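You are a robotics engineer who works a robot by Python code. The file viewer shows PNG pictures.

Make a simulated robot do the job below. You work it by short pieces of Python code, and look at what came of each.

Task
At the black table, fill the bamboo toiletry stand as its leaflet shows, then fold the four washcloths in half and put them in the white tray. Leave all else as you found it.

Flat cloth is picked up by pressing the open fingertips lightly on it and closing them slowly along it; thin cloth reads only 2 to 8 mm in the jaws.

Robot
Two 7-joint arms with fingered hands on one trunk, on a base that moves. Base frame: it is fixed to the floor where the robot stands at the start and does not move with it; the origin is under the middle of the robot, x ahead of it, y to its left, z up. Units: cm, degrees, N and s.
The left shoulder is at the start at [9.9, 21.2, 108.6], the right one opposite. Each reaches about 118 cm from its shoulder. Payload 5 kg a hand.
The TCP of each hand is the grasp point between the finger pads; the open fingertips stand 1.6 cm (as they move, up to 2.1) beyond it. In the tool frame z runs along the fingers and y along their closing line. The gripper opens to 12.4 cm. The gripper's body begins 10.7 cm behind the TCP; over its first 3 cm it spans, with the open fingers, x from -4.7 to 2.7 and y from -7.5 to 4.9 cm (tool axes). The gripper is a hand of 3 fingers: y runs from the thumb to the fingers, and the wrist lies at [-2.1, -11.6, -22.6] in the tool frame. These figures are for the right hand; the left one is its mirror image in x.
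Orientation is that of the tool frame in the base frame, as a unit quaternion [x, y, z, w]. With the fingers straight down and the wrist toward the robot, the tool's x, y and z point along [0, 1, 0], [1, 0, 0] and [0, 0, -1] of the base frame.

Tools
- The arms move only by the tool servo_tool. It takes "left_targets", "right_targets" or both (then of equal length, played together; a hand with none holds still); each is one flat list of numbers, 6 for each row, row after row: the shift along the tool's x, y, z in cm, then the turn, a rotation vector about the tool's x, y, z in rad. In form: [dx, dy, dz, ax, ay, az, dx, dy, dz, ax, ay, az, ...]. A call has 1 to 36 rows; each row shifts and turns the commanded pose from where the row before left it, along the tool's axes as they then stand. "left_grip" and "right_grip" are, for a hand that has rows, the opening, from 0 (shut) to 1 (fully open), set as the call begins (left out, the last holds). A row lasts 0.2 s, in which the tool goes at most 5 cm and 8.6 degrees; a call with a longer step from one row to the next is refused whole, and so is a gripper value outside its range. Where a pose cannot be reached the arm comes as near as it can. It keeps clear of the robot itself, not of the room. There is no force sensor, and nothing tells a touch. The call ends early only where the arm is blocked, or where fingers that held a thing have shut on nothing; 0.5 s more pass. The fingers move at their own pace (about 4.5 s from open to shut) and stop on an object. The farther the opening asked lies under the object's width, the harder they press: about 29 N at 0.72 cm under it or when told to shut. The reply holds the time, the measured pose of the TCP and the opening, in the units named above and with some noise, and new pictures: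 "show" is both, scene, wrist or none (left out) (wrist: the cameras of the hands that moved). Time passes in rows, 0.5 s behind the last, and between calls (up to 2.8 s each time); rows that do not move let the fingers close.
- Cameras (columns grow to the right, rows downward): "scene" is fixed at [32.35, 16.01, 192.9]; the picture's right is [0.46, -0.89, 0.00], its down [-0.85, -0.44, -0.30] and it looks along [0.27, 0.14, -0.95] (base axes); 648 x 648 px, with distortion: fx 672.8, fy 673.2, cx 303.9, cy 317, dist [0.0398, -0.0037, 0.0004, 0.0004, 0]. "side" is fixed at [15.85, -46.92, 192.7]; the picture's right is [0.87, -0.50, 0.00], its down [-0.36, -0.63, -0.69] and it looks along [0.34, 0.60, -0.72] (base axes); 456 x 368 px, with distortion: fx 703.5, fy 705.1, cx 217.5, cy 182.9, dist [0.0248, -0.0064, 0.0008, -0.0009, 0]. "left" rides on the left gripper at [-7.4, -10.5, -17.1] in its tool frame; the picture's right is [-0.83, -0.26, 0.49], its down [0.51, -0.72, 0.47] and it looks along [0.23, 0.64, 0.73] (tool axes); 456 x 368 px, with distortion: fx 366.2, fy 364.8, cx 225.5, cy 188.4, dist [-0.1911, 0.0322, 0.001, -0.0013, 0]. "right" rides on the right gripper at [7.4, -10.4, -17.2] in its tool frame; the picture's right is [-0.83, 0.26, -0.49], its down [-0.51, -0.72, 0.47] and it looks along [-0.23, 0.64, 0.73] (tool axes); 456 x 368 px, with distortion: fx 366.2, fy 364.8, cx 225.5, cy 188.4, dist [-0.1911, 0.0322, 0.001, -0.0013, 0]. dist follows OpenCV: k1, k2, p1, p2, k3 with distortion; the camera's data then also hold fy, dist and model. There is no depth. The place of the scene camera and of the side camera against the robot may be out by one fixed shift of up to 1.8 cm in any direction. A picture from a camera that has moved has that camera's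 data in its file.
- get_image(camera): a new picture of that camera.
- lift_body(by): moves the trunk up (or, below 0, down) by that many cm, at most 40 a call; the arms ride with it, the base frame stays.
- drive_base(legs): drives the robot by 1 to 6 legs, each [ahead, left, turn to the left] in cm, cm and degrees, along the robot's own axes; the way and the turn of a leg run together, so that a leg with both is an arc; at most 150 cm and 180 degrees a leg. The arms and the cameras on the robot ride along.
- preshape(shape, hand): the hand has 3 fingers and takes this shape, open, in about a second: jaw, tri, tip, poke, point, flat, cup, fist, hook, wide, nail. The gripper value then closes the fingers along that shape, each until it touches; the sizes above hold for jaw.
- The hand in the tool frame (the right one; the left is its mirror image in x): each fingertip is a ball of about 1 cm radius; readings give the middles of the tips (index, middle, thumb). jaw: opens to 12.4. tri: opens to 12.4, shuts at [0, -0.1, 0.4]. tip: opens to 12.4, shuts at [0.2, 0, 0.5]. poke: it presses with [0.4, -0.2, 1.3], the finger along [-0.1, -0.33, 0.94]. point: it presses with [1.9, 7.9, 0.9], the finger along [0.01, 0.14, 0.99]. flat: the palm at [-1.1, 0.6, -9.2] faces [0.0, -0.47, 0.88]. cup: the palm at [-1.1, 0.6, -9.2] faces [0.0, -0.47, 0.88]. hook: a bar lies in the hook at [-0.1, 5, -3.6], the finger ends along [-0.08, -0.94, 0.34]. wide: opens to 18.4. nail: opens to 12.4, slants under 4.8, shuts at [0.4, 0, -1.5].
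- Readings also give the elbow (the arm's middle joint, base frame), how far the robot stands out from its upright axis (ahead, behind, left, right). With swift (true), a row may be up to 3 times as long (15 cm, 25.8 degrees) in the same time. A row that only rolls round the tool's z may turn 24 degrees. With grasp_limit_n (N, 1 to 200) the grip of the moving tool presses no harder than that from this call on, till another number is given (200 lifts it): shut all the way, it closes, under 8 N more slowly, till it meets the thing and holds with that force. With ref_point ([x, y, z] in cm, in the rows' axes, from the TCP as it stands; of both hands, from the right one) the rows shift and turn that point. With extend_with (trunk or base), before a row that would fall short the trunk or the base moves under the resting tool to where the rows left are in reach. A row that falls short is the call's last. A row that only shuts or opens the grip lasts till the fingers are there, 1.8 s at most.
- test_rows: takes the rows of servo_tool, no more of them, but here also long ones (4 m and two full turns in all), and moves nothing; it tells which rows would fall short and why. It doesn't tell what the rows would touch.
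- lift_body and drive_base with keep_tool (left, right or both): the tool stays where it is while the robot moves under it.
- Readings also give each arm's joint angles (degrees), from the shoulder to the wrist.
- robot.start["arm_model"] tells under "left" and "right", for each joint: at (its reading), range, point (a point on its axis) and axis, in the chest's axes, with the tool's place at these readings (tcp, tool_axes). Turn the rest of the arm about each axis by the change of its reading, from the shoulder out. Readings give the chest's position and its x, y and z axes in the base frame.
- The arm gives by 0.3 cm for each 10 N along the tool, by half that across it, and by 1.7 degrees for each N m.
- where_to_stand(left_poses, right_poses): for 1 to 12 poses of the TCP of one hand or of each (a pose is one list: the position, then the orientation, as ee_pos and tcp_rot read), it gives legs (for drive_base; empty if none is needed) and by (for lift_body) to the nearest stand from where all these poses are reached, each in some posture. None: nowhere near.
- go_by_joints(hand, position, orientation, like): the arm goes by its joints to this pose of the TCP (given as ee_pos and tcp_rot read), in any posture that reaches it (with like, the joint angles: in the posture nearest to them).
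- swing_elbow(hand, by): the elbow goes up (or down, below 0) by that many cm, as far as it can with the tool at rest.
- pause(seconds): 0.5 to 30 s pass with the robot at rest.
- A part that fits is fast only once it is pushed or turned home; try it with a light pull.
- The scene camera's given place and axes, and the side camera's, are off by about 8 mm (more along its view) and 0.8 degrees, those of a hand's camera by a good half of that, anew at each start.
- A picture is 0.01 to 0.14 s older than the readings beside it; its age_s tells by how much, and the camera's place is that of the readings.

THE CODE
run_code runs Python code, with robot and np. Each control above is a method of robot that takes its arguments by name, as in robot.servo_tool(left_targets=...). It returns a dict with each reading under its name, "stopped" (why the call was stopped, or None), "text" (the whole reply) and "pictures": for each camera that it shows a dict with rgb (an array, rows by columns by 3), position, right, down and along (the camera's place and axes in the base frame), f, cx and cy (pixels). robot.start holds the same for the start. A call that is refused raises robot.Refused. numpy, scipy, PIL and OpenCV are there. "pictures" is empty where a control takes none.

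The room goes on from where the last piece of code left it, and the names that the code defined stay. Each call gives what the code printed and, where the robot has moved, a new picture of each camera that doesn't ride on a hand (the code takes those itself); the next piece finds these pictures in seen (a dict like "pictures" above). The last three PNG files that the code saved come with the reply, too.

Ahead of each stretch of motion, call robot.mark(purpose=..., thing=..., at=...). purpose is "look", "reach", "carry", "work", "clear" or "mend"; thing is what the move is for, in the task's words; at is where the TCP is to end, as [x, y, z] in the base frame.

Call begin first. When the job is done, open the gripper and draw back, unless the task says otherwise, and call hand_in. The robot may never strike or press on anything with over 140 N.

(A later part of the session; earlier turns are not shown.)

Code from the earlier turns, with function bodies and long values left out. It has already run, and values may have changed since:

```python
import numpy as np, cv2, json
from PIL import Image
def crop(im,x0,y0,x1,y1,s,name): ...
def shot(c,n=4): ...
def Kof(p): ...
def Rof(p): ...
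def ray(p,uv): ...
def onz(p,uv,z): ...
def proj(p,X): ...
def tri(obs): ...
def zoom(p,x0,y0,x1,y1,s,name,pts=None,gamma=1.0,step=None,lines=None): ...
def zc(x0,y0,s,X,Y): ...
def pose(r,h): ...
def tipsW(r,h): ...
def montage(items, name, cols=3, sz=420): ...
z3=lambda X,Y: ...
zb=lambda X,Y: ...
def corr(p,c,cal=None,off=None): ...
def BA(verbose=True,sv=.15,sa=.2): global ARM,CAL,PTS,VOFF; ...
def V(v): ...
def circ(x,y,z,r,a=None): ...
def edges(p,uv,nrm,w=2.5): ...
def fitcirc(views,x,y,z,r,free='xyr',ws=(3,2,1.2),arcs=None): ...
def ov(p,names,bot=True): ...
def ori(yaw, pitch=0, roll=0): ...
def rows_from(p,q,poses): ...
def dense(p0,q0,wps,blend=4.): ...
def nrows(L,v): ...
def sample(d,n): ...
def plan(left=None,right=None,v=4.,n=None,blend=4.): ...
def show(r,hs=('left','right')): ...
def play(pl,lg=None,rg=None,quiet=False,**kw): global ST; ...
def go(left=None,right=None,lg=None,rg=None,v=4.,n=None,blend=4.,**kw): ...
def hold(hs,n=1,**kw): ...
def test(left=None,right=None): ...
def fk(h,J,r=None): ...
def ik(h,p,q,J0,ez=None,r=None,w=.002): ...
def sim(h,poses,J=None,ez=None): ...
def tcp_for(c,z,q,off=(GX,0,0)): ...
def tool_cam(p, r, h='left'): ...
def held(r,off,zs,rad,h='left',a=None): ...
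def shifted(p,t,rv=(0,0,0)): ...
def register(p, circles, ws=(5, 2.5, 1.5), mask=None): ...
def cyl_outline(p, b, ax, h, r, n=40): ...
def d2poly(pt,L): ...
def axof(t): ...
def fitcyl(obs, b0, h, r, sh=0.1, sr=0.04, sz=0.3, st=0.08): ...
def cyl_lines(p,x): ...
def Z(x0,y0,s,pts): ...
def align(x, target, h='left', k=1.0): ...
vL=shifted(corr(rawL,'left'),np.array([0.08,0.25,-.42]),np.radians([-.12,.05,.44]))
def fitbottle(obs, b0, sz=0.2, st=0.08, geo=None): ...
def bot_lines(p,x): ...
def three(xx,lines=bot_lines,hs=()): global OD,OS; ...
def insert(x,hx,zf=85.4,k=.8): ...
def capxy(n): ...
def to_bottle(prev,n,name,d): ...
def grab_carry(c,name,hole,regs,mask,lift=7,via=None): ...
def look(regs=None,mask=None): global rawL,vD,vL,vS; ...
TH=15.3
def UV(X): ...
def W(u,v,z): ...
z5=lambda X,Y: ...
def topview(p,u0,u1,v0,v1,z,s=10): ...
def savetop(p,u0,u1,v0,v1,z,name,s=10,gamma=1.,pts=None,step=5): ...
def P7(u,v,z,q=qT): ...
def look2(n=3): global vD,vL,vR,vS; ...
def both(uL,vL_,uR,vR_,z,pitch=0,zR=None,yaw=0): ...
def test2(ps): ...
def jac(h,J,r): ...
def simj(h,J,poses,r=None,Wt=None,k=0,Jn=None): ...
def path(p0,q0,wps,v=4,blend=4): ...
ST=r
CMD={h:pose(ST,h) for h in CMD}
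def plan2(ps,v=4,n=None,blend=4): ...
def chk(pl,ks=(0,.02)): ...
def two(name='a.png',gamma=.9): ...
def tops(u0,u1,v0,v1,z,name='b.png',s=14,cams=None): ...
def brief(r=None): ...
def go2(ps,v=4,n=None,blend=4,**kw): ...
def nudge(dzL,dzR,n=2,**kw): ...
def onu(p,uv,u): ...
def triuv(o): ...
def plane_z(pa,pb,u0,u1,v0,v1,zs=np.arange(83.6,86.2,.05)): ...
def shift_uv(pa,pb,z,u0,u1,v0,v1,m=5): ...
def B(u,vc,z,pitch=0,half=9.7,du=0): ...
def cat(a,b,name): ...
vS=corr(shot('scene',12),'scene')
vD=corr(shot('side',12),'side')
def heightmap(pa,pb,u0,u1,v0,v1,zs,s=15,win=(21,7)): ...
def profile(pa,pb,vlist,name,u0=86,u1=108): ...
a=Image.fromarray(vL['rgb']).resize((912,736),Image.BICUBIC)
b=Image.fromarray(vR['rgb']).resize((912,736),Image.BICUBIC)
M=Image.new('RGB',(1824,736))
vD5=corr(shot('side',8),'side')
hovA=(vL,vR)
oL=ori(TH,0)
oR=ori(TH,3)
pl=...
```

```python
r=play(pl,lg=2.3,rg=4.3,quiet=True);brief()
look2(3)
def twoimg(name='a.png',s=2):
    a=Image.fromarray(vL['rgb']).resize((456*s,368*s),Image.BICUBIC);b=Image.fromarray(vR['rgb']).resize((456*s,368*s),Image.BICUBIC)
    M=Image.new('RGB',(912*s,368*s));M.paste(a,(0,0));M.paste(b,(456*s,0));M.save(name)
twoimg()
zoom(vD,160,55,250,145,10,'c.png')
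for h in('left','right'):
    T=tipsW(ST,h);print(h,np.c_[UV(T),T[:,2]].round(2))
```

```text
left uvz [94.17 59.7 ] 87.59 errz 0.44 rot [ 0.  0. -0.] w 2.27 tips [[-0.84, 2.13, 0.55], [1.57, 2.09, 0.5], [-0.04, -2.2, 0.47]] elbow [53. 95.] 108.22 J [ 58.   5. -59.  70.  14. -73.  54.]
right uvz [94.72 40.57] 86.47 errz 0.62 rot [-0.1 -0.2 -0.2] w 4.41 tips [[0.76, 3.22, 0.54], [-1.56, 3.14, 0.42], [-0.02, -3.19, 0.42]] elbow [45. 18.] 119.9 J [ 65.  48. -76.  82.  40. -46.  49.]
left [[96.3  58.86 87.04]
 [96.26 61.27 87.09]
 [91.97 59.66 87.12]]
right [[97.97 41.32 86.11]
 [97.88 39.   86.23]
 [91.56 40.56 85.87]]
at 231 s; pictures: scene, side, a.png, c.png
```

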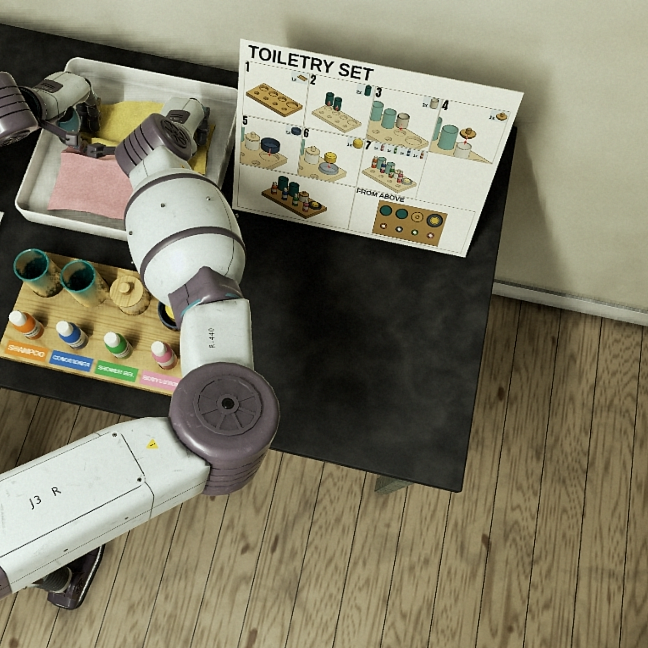

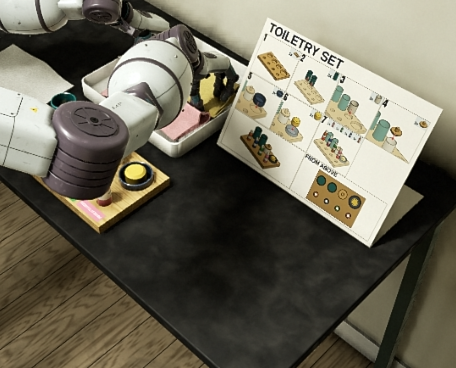

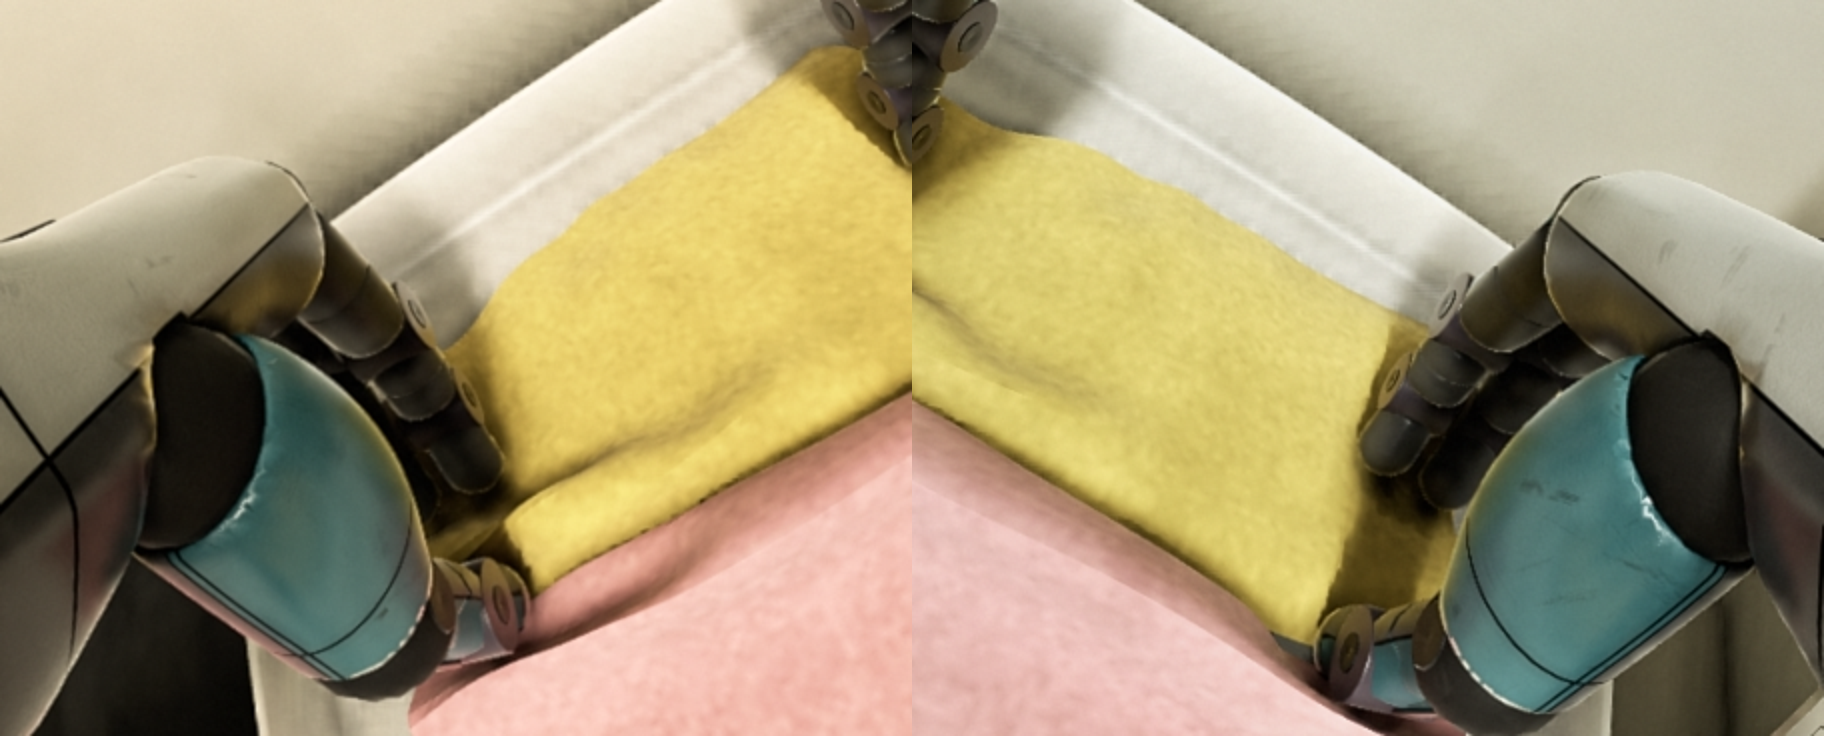

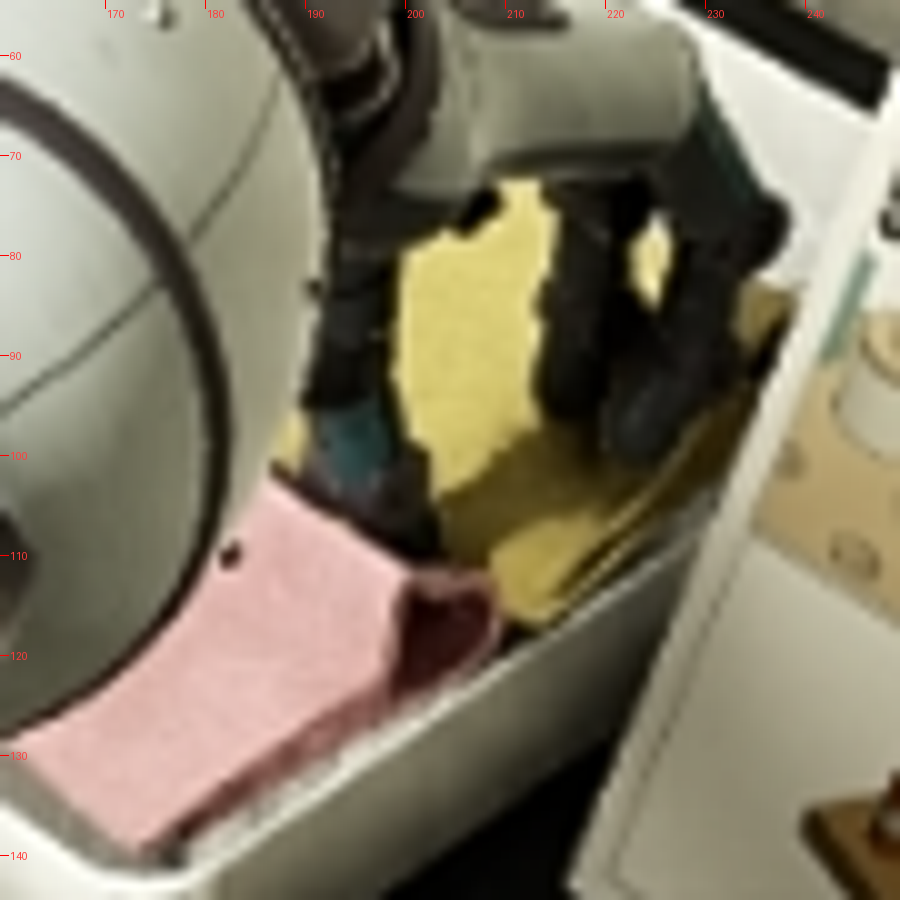

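```python
pL=corr(shot('left',6),'left');pR=corr(shot('right',6),'right')
zoom(pL,190,200,340,368,6,'a.png',gamma=.7,pts=proj(pL,tipsW(ST,'left')) if 'proj' in globals() else None)
zoom(pR,130,200,290,368,6,'b.png',gamma=.7)
print(plane_z(hovA[0],pL,96,100,53,57,zs=np.arange(85,88,.05)),plane_z(hovA[1],pR,94,98,42.5,46,zs=np.arange(84,88,.05)))
```

```text
(np.float64(85.65), np.float32(0.86)) (np.float64(84.95), np.float32(0.83))
at 231 s; pictures: a.png, b.png
```

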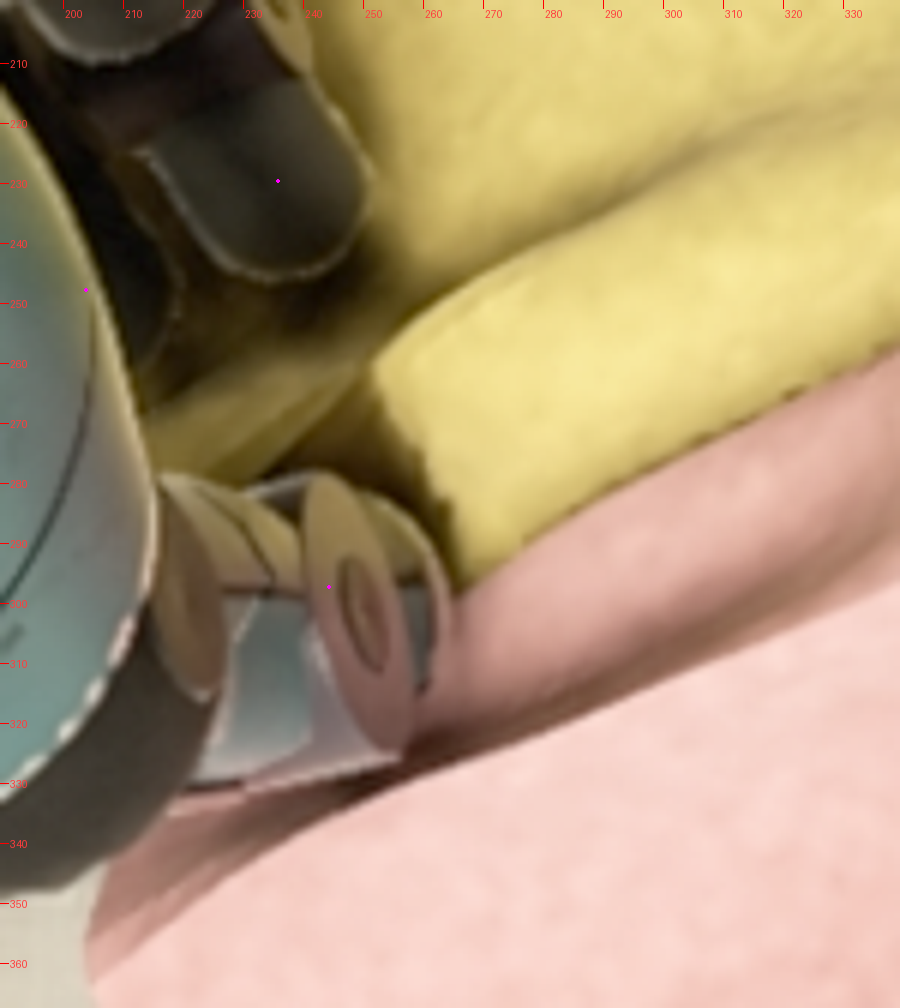

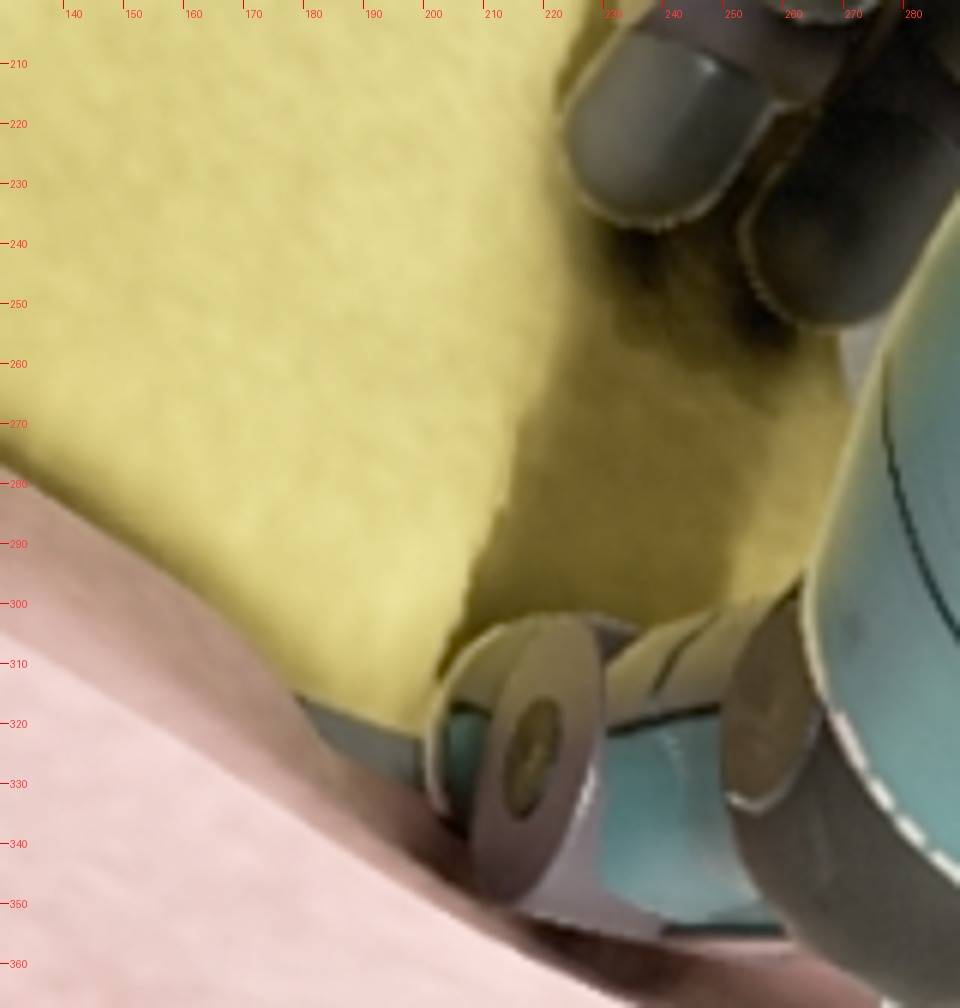

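```python
nudge(-0.3,-0.42)
look2(2);pre=(vL,vR)
pL0=CMD['left'][0].copy();pR0=CMD['right'][0].copy();eu=W(1,0,0)-W(0,0,0)
n=8
pl={'left':[(pL0+eu*0.3*(k+1)/n,oL) for k in range(n)],'right':[(pR0-eu*1.4*(k+1)/n,oR) for k in range(n)]}
r=play(pl,lg=0,rg=0,quiet=True,grasp_limit_n=7);brief()
look2(3);twoimg()
zoom(vD,160,55,250,145,10,'c.png')
print(shift_uv(pre[1],vR,85.1,98,102,41,44))
```

```text
left uvz [94.12 59.75] 87.36 errz 0.51 rot [-0.   0.2 -0. ] w 2.38 tips [[-0.84, 2.13, 0.55], [1.57, 2.09, 0.5], [0.0, -2.22, 0.33]] elbow [53. 95.] 108.21 J [ 57.   5. -59.  70.  14. -73.  54.]
right uvz [94.66 40.57] 86.29 errz 0.86 rot [-0.1 -0.4 -0.3] w 4.27 tips [[0.81, 3.06, 0.46], [-1.65, 3.11, 0.47], [-0.02, -3.19, 0.42]] elbow [45. 18.] 119.71 J [ 65.  48. -76.  82.  40. -46.  50.]
left uvz [94.37 59.74] 87.37 errz 0.52 rot [-0.   0.2 -0. ] w 0.0 tips [[-0.79, 0.69, 0.48], [1.55, 0.78, 0.52], [-0.07, -1.57, 0.42]] elbow [53. 94.] 108.3 J [ 58.   5. -59.  69.  14. -72.  54.]
right uvz [93.38 40.67] 86.44 errz 1.01 rot [ 0.1 -0.5 -0.2] w 0.38 tips [[0.8, 1.32, 0.63], [-1.54, 1.27, 0.47], [0.06, -1.5, 0.42]] elbow [44. 17.] 119.7 J [ 64.  50. -76.  85.  38. -46.  51.]
(-3.07, 0.1, 0.75)
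at 235 s; pictures: scene, side, a.png, c.png
```

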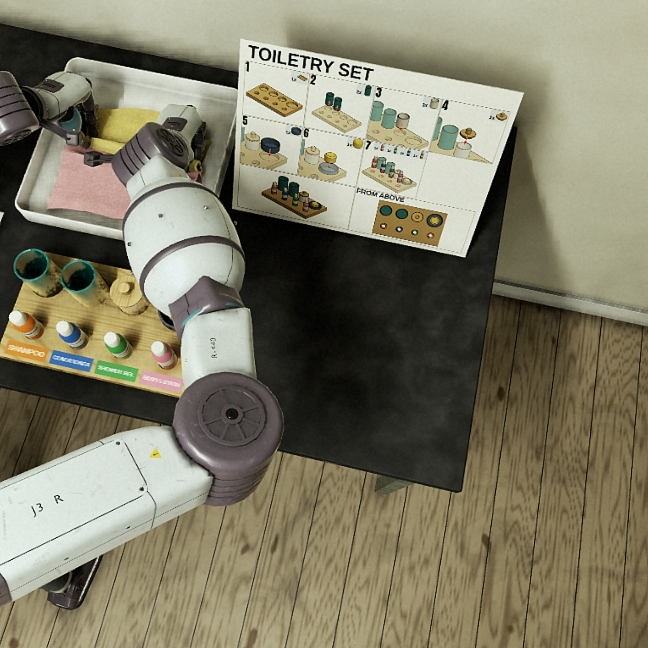

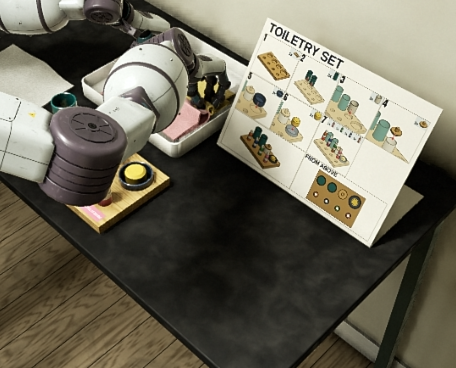

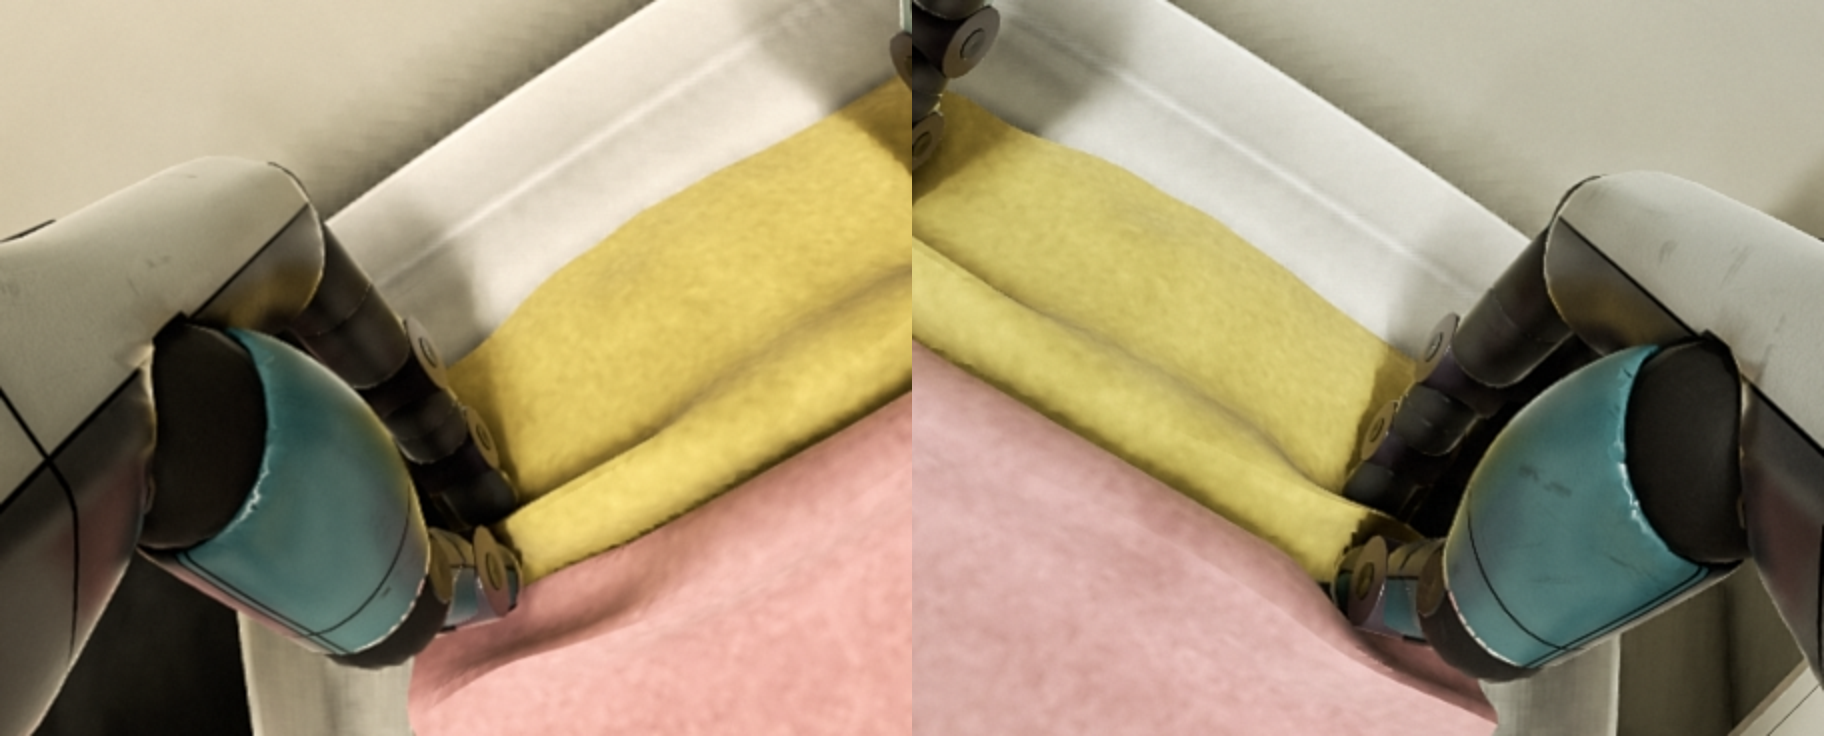

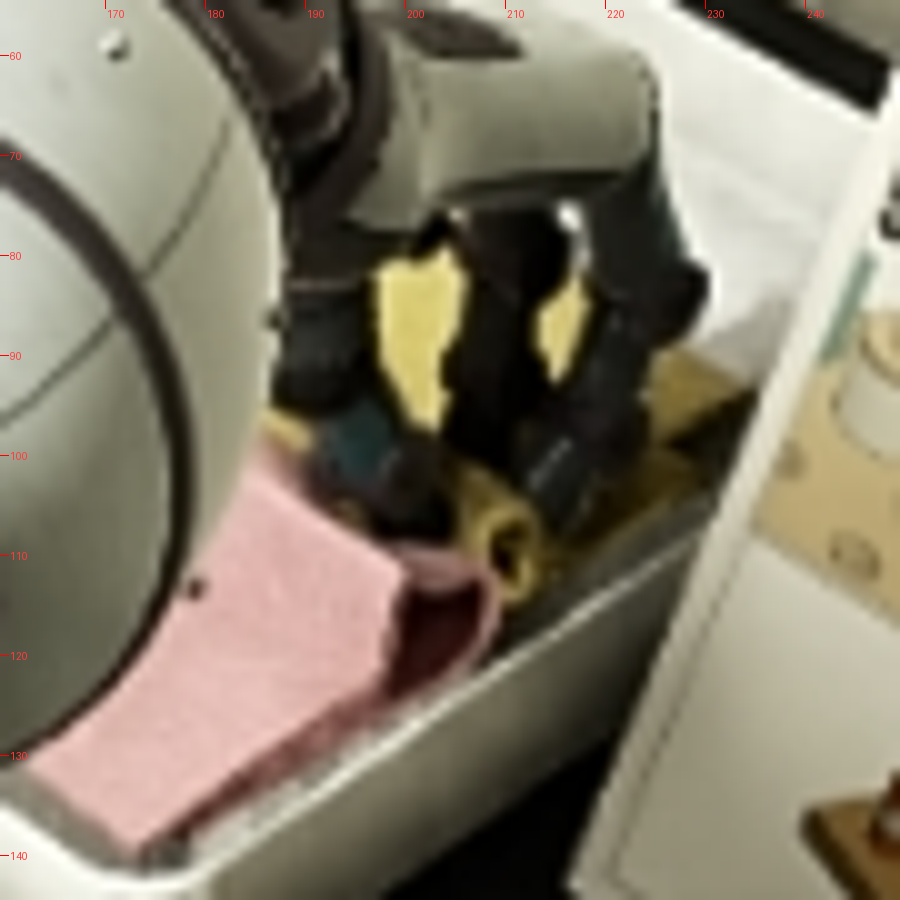

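```python
robot.mark(purpose='mend',thing='yellow washcloth',at=list(W(94.5,50.2,102.5).round(1)))
pl=plan(left=[(W(95.2,59.8,91.5),oL)],right=[(W(94.6,40.75,90.4),oR)],n=5)
r=play(pl,lg=0,rg=0,quiet=True,grasp_limit_n=13);brief()
look2(3);twoimg()
zoom(vD,160,45,250,145,10,'c.png')
```

```text
left uvz [94.92 59.68] 91.87 errz 0.37 rot [ 0.  -0.2 -0. ] w 0.0 tips [[-0.95, 0.55, 0.52], [1.62, 0.79, 0.45], [0.0, -1.34, 0.47]] elbow [54. 95.] 109.58 J [ 60.   5. -58.  72.  16. -76.  53.]
right uvz [94.64 40.61] 91.04 errz 0.64 rot [-0.1 -0.4 -0.2] w 0.32 tips [[0.85, 1.37, 0.44], [-1.47, 1.1, 0.43], [0.08, -1.14, 0.4]] elbow [44. 17.] 121.79 J [ 68.  50. -76.  86.  42. -49.  49.]
at 237 s; pictures: scene, side, a.png, c.png
```

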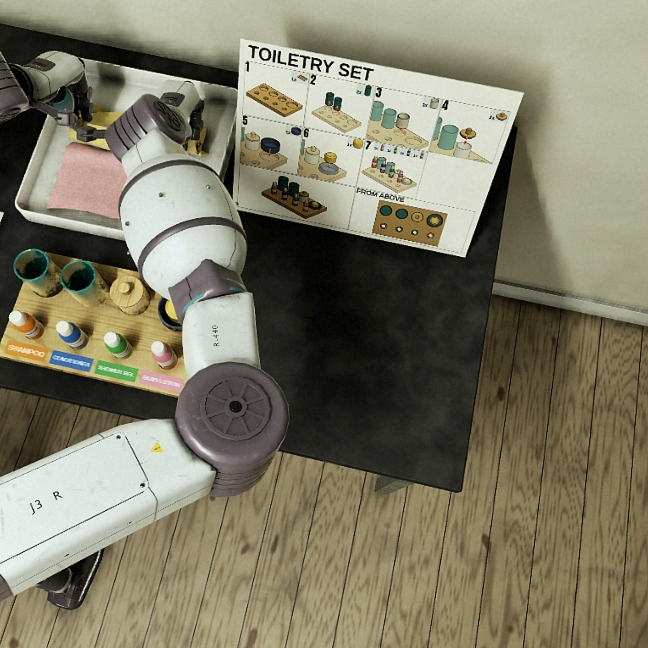

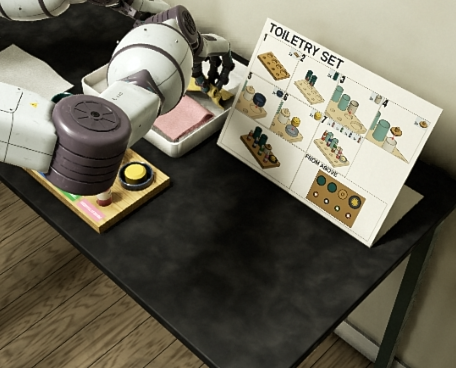

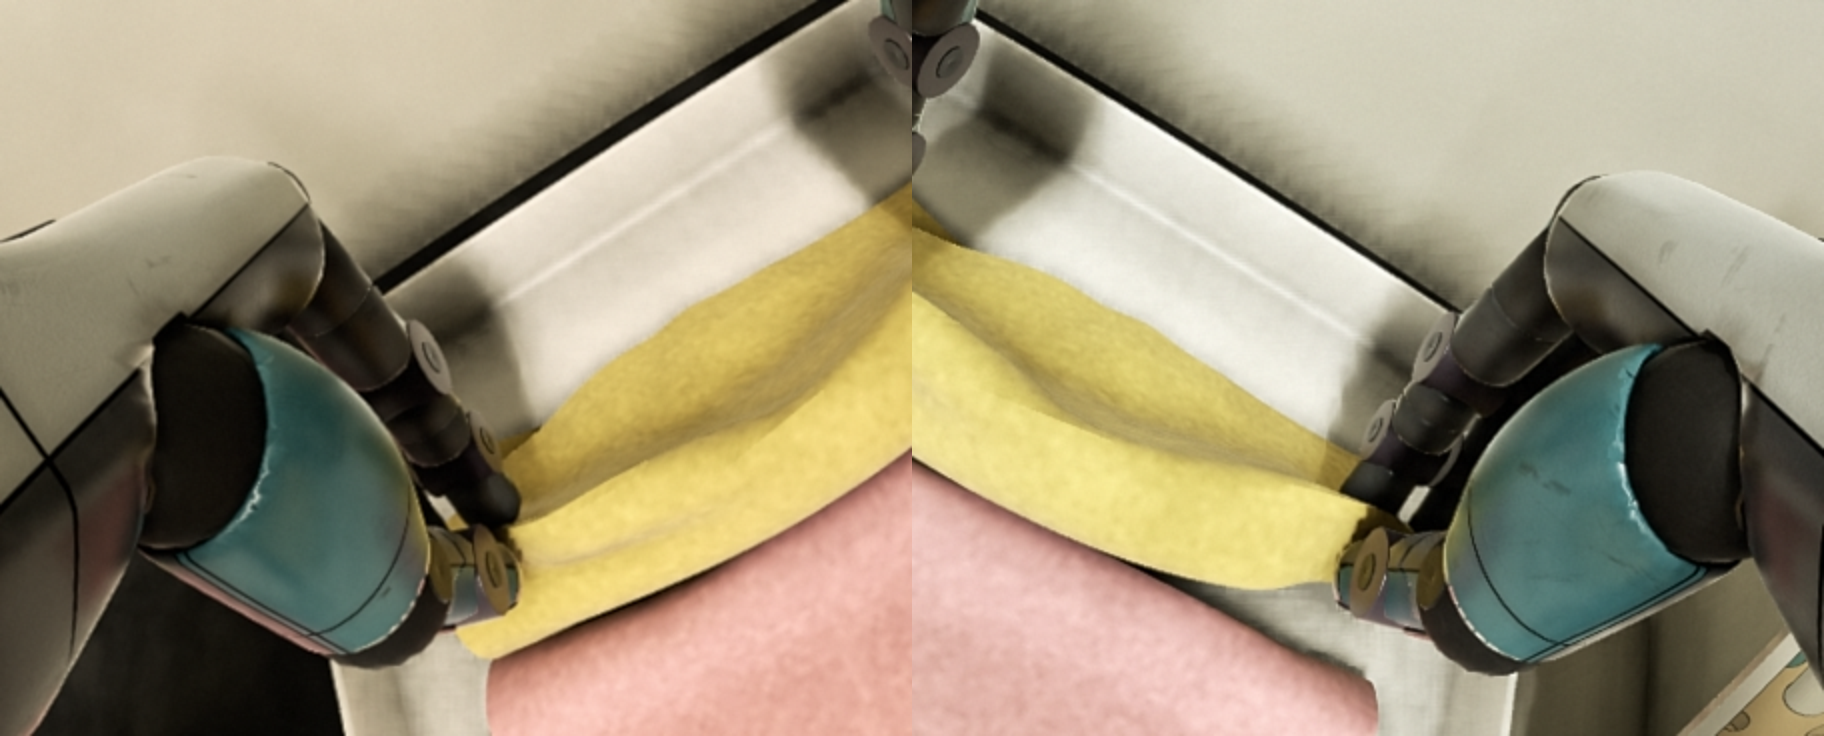

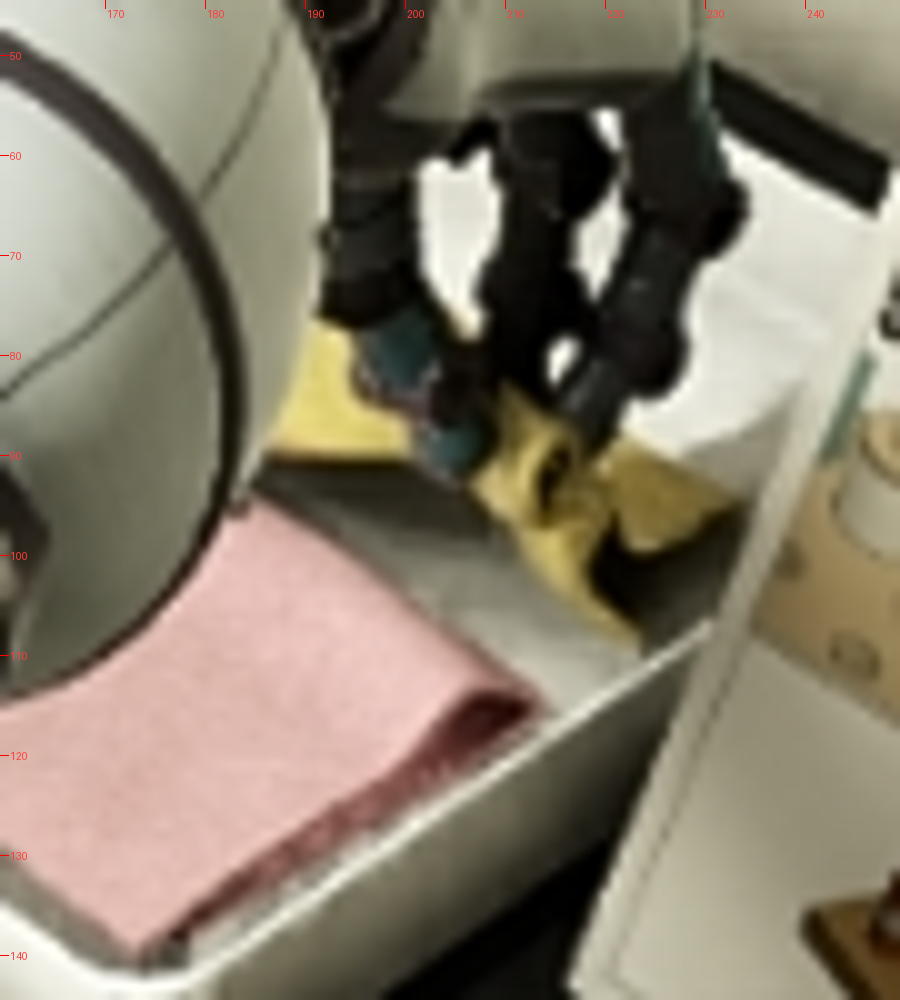

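```python
pl=plan(left=[(W(95.4,59.9,98),oL),(W(93.5,59.9,103),oL)],right=[(W(95,40.6,97),oR),(W(93.2,40.6,101.8),ori(TH,0))],v=2.2)
print(chk(pl,ks=(.02,)))
r=play(pl,quiet=True);brief()
look2(4);twoimg()
zoom(vD,160,15,260,125,9,'c.png')
zoom(vS,20,30,240,230,4.5,'b.png')
```

```text
8 every row is in reach
left 
left 0.02 end J [ 62.   4. -51.  81.  16. -88.  49.] err 0.0 end elbow [55. 94.] 111.0 lowest [54. 94.] 110.0
right 0.02 end J [ 69.  52. -66.  92.  50. -63.  41.] err 0.0 end elbow [44. 15.] 124.0 lowest [44. 17.] 121.0
True
left uvz [93.2 59.8] 103.35 errz 0.35 rot [ 0.2  0.  -0. ] w 0.0 tips [[-0.95, 0.55, 0.52], [1.62, 0.79, 0.45], [0.0, -1.34, 0.47]] elbow [56. 96.] 112.99 J [ 64.   6. -55.  81.  19. -88.  52.]
right uvz [93.1  40.49] 102.41 errz 0.61 rot [-0.4 -0.4 -0.2] w 0.32 tips [[0.78, 1.37, 0.54], [-1.47, 1.1, 0.43], [0.08, -1.14, 0.4]] elbow [44. 15.] 126.69 J [ 75.  54. -73.  93.  51. -61.  44.]
at 240 s; pictures: scene, side, a.png, c.png, b.png
```

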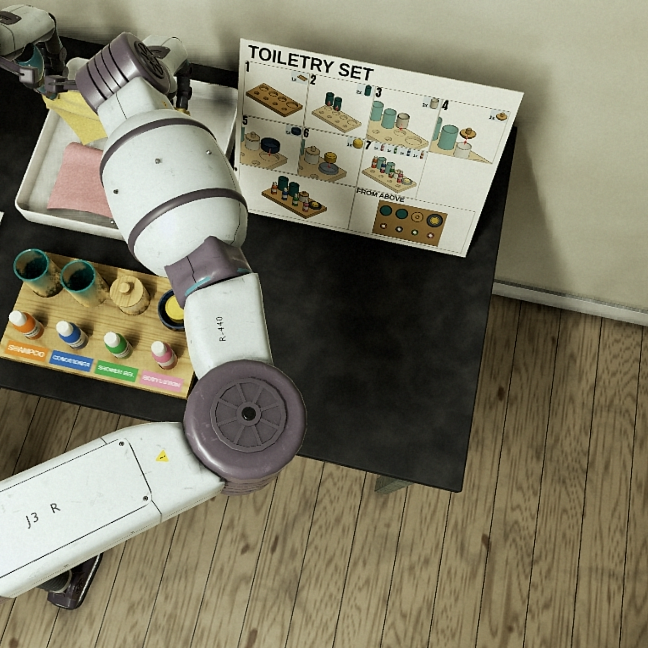

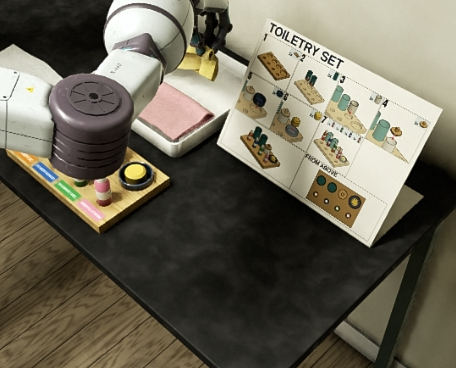

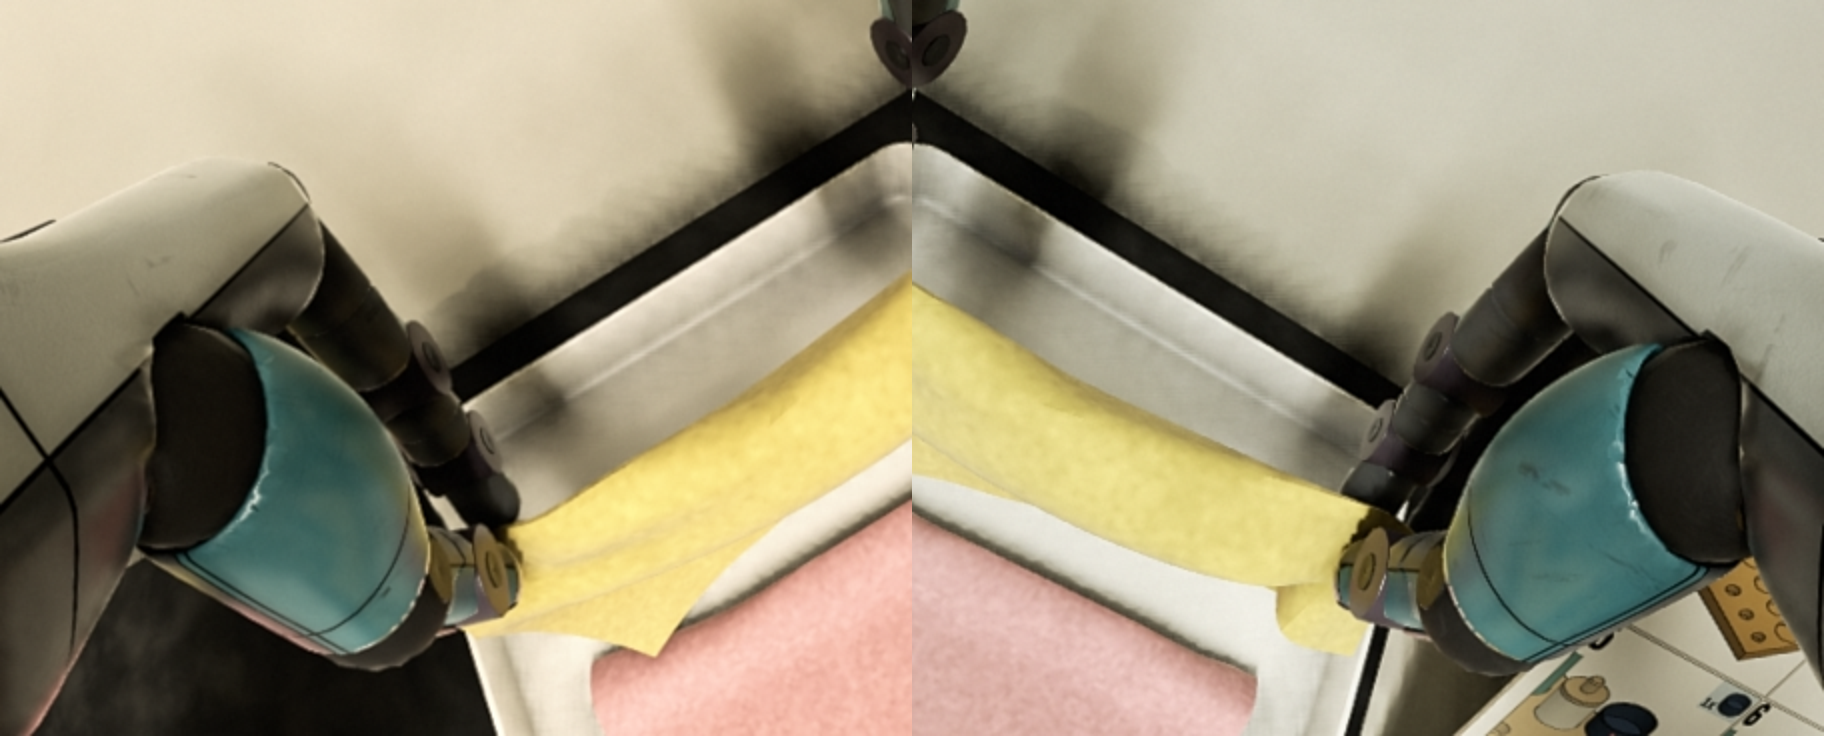

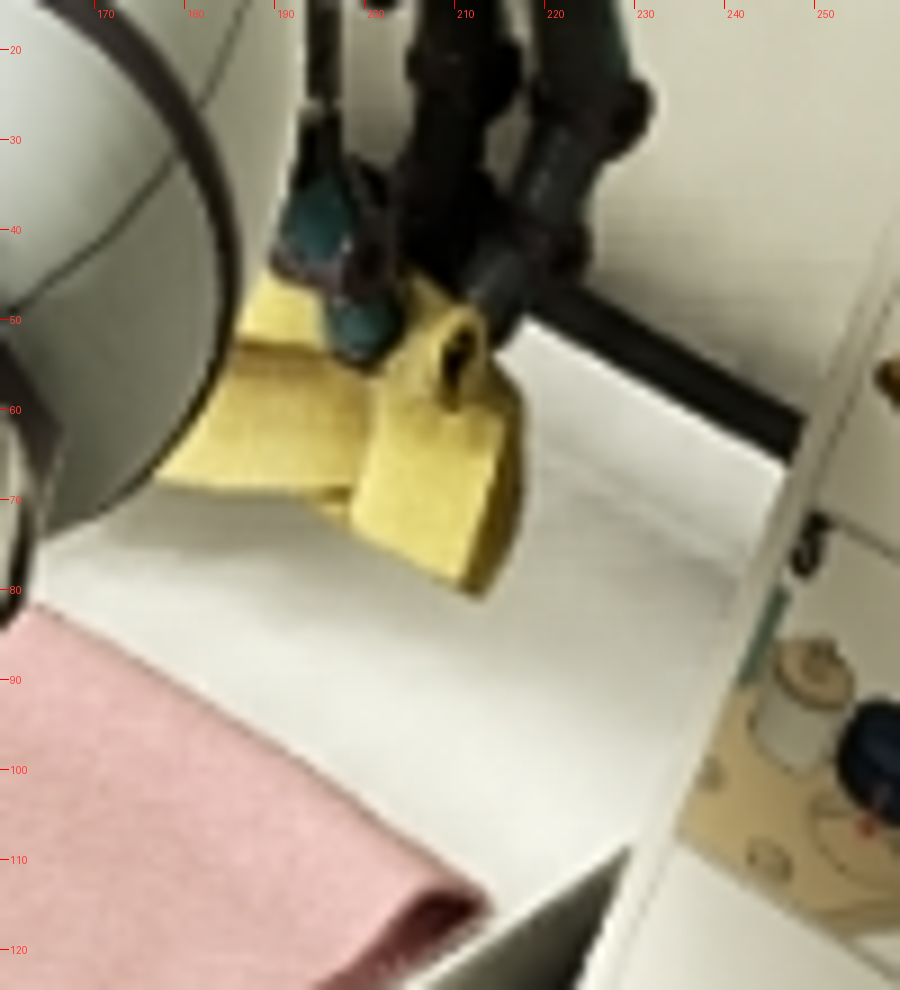

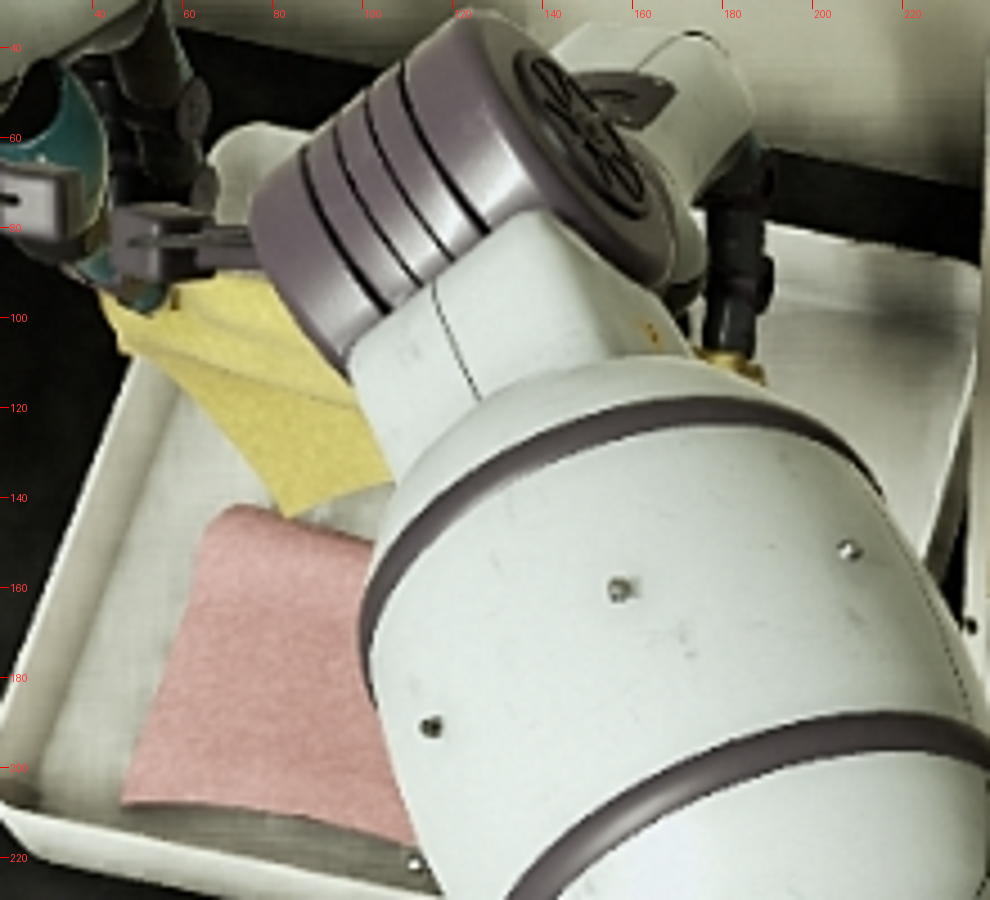

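```python
X=triuv([(vL,(327.5,327.8)),(vS,(83.3,144.4))])
print('left tips',np.c_[UV(tipsW(ST,'left')),tipsW(ST,'left')[:,2]].round(1))
print('right tips',np.c_[UV(tipsW(ST,'right')),tipsW(ST,'right')[:,2]].round(1))
print(np.linalg.norm(X-tipsW(ST,'left').mean(0)))
# side view: corner rays at v=38
def onv(p,px,v):
    o=np.array(p['position']);d=ray(p,px) if 'ray' in globals() else None
    return o,d
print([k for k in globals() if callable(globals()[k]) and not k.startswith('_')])
```

```text
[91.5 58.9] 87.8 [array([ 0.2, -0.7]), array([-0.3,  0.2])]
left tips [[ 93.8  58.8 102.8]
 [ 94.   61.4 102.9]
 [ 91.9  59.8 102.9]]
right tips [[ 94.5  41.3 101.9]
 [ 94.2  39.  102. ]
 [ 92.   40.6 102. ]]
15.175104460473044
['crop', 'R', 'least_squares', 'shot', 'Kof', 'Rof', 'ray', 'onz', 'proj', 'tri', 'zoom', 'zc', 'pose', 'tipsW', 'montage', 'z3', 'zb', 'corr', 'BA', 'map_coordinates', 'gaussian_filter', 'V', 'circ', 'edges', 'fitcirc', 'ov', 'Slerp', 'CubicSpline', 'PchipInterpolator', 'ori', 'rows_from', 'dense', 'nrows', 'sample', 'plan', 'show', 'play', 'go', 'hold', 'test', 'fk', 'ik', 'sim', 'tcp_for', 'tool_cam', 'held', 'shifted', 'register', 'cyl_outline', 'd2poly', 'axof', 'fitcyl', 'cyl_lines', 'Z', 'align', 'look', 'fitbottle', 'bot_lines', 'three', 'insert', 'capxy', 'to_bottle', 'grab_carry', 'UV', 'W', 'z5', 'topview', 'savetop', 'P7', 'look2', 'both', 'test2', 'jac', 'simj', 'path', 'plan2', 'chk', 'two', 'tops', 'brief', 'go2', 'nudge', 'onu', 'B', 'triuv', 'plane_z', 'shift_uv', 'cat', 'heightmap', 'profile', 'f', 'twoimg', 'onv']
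at 240 s; pictures: none, as the robot has not moved
```

```python
o0=ori(TH,0)
def LR(uL,zL,uR,zR,vL_=60.3,vR_=41.1,pL=0,pR=0): return (W(uL+.3,vL_,zL-.37),ori(TH,pL)),(W(uR,vR_,zR-.58),ori(TH,pR))
back=[LR(88,104.6,88.5,103.4),LR(82,104.4,83.5,103.2)]
fwd=[LR(84.5,100,86,99.5),LR(88,95.7,89.3,96.0),LR(92,93.8,94,93.7),LR(97,91,99,90.5),LR(100.8,88.3,103.0,87.3)]
pl1=plan2(back,v=2.6)
print(chk(pl1,ks=(.02,)))
sv=dict(CMD)
for h in pl1: CMD[h]=pl1[h][-1]
pl2=plan2(fwd,v=1.6,blend=2)
CMD.update(sv)
pl={h:pl1[h]+pl2[h] for h in pl1}
print(len(pl['left']));print(chk(pl,ks=(.02,)))
```

```text
7 every row is in reach
left 
left 0.02 end J [  56.    9.  -54.  100.   15. -100.   55.] err 0.0 end elbow [52. 98.] 108.0 lowest [52. 98.] 108.0
right 0.02 end J [ 66.  61. -66. 109.  48. -65.  50.] err 0.0 end elbow [38. 11.] 126.0 lowest [38. 11.] 126.0
True
26
26 every row is in reach
left 
left 0.02 end J [ 58.  -3. -46.  54.   9. -67.  42.] err 0.0 end elbow [54. 88.] 110.0 lowest [51. 96.] 106.0
right 0.02 end J [ 61.  34. -56.  63.  43. -51.  26.] err 0.0 end elbow [49. 27.] 114.0 lowest [49. 27.] 114.0
True
at 240 s; pictures: scene, side
```

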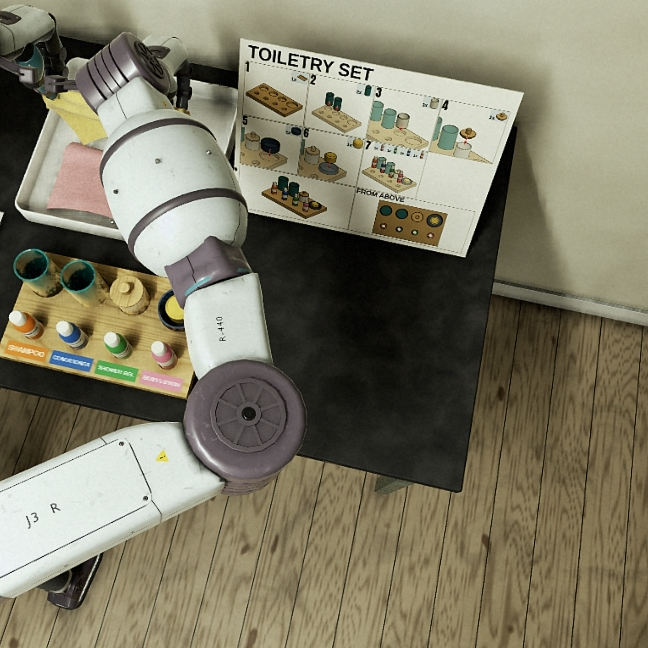

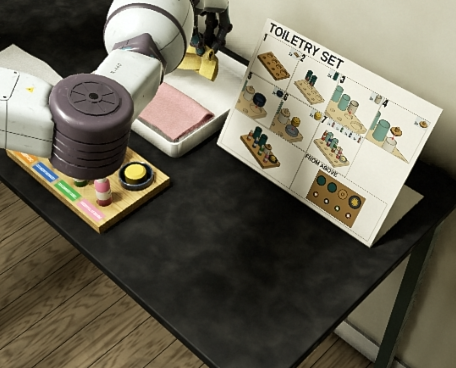

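```python
robot.mark(purpose='mend',thing='yellow washcloth',at=list(W(102,50.7,87.8).round(1)))
k=[i for i,(p,q) in enumerate(pl['right']) if UV(p)[0]>94.5 and i>8][0]
r=play({h:pl[h][:k+1] for h in pl},quiet=True);brief()
rest={h:pl[h][k+1:] for h in pl}
look2(4);twoimg()
zoom(vD,140,45,260,155,8,'c.png')
zoom(vS,20,30,240,230,4.5,'b.png')
```

```text
left uvz [93.29 60.19] 93.1 errz 0.41 rot [ 0.2  0.  -0. ] w 0.0 tips [[-0.95, 0.55, 0.52], [1.62, 0.79, 0.45], [0.0, -1.34, 0.47]] elbow [54. 96.] 109.39 J [ 59.   7. -58.  76.  16. -79.  54.]
right uvz [95.72 40.92] 92.65 errz 0.68 rot [-0.2 -0.4 -0.2] w 0.32 tips [[0.86, 1.36, 0.43], [-1.47, 1.1, 0.43], [0.08, -1.14, 0.4]] elbow [46. 18.] 122.5 J [ 70.  48. -75.  83.  47. -52.  44.]
at 245 s; pictures: scene, side, a.png, c.png, b.png
```

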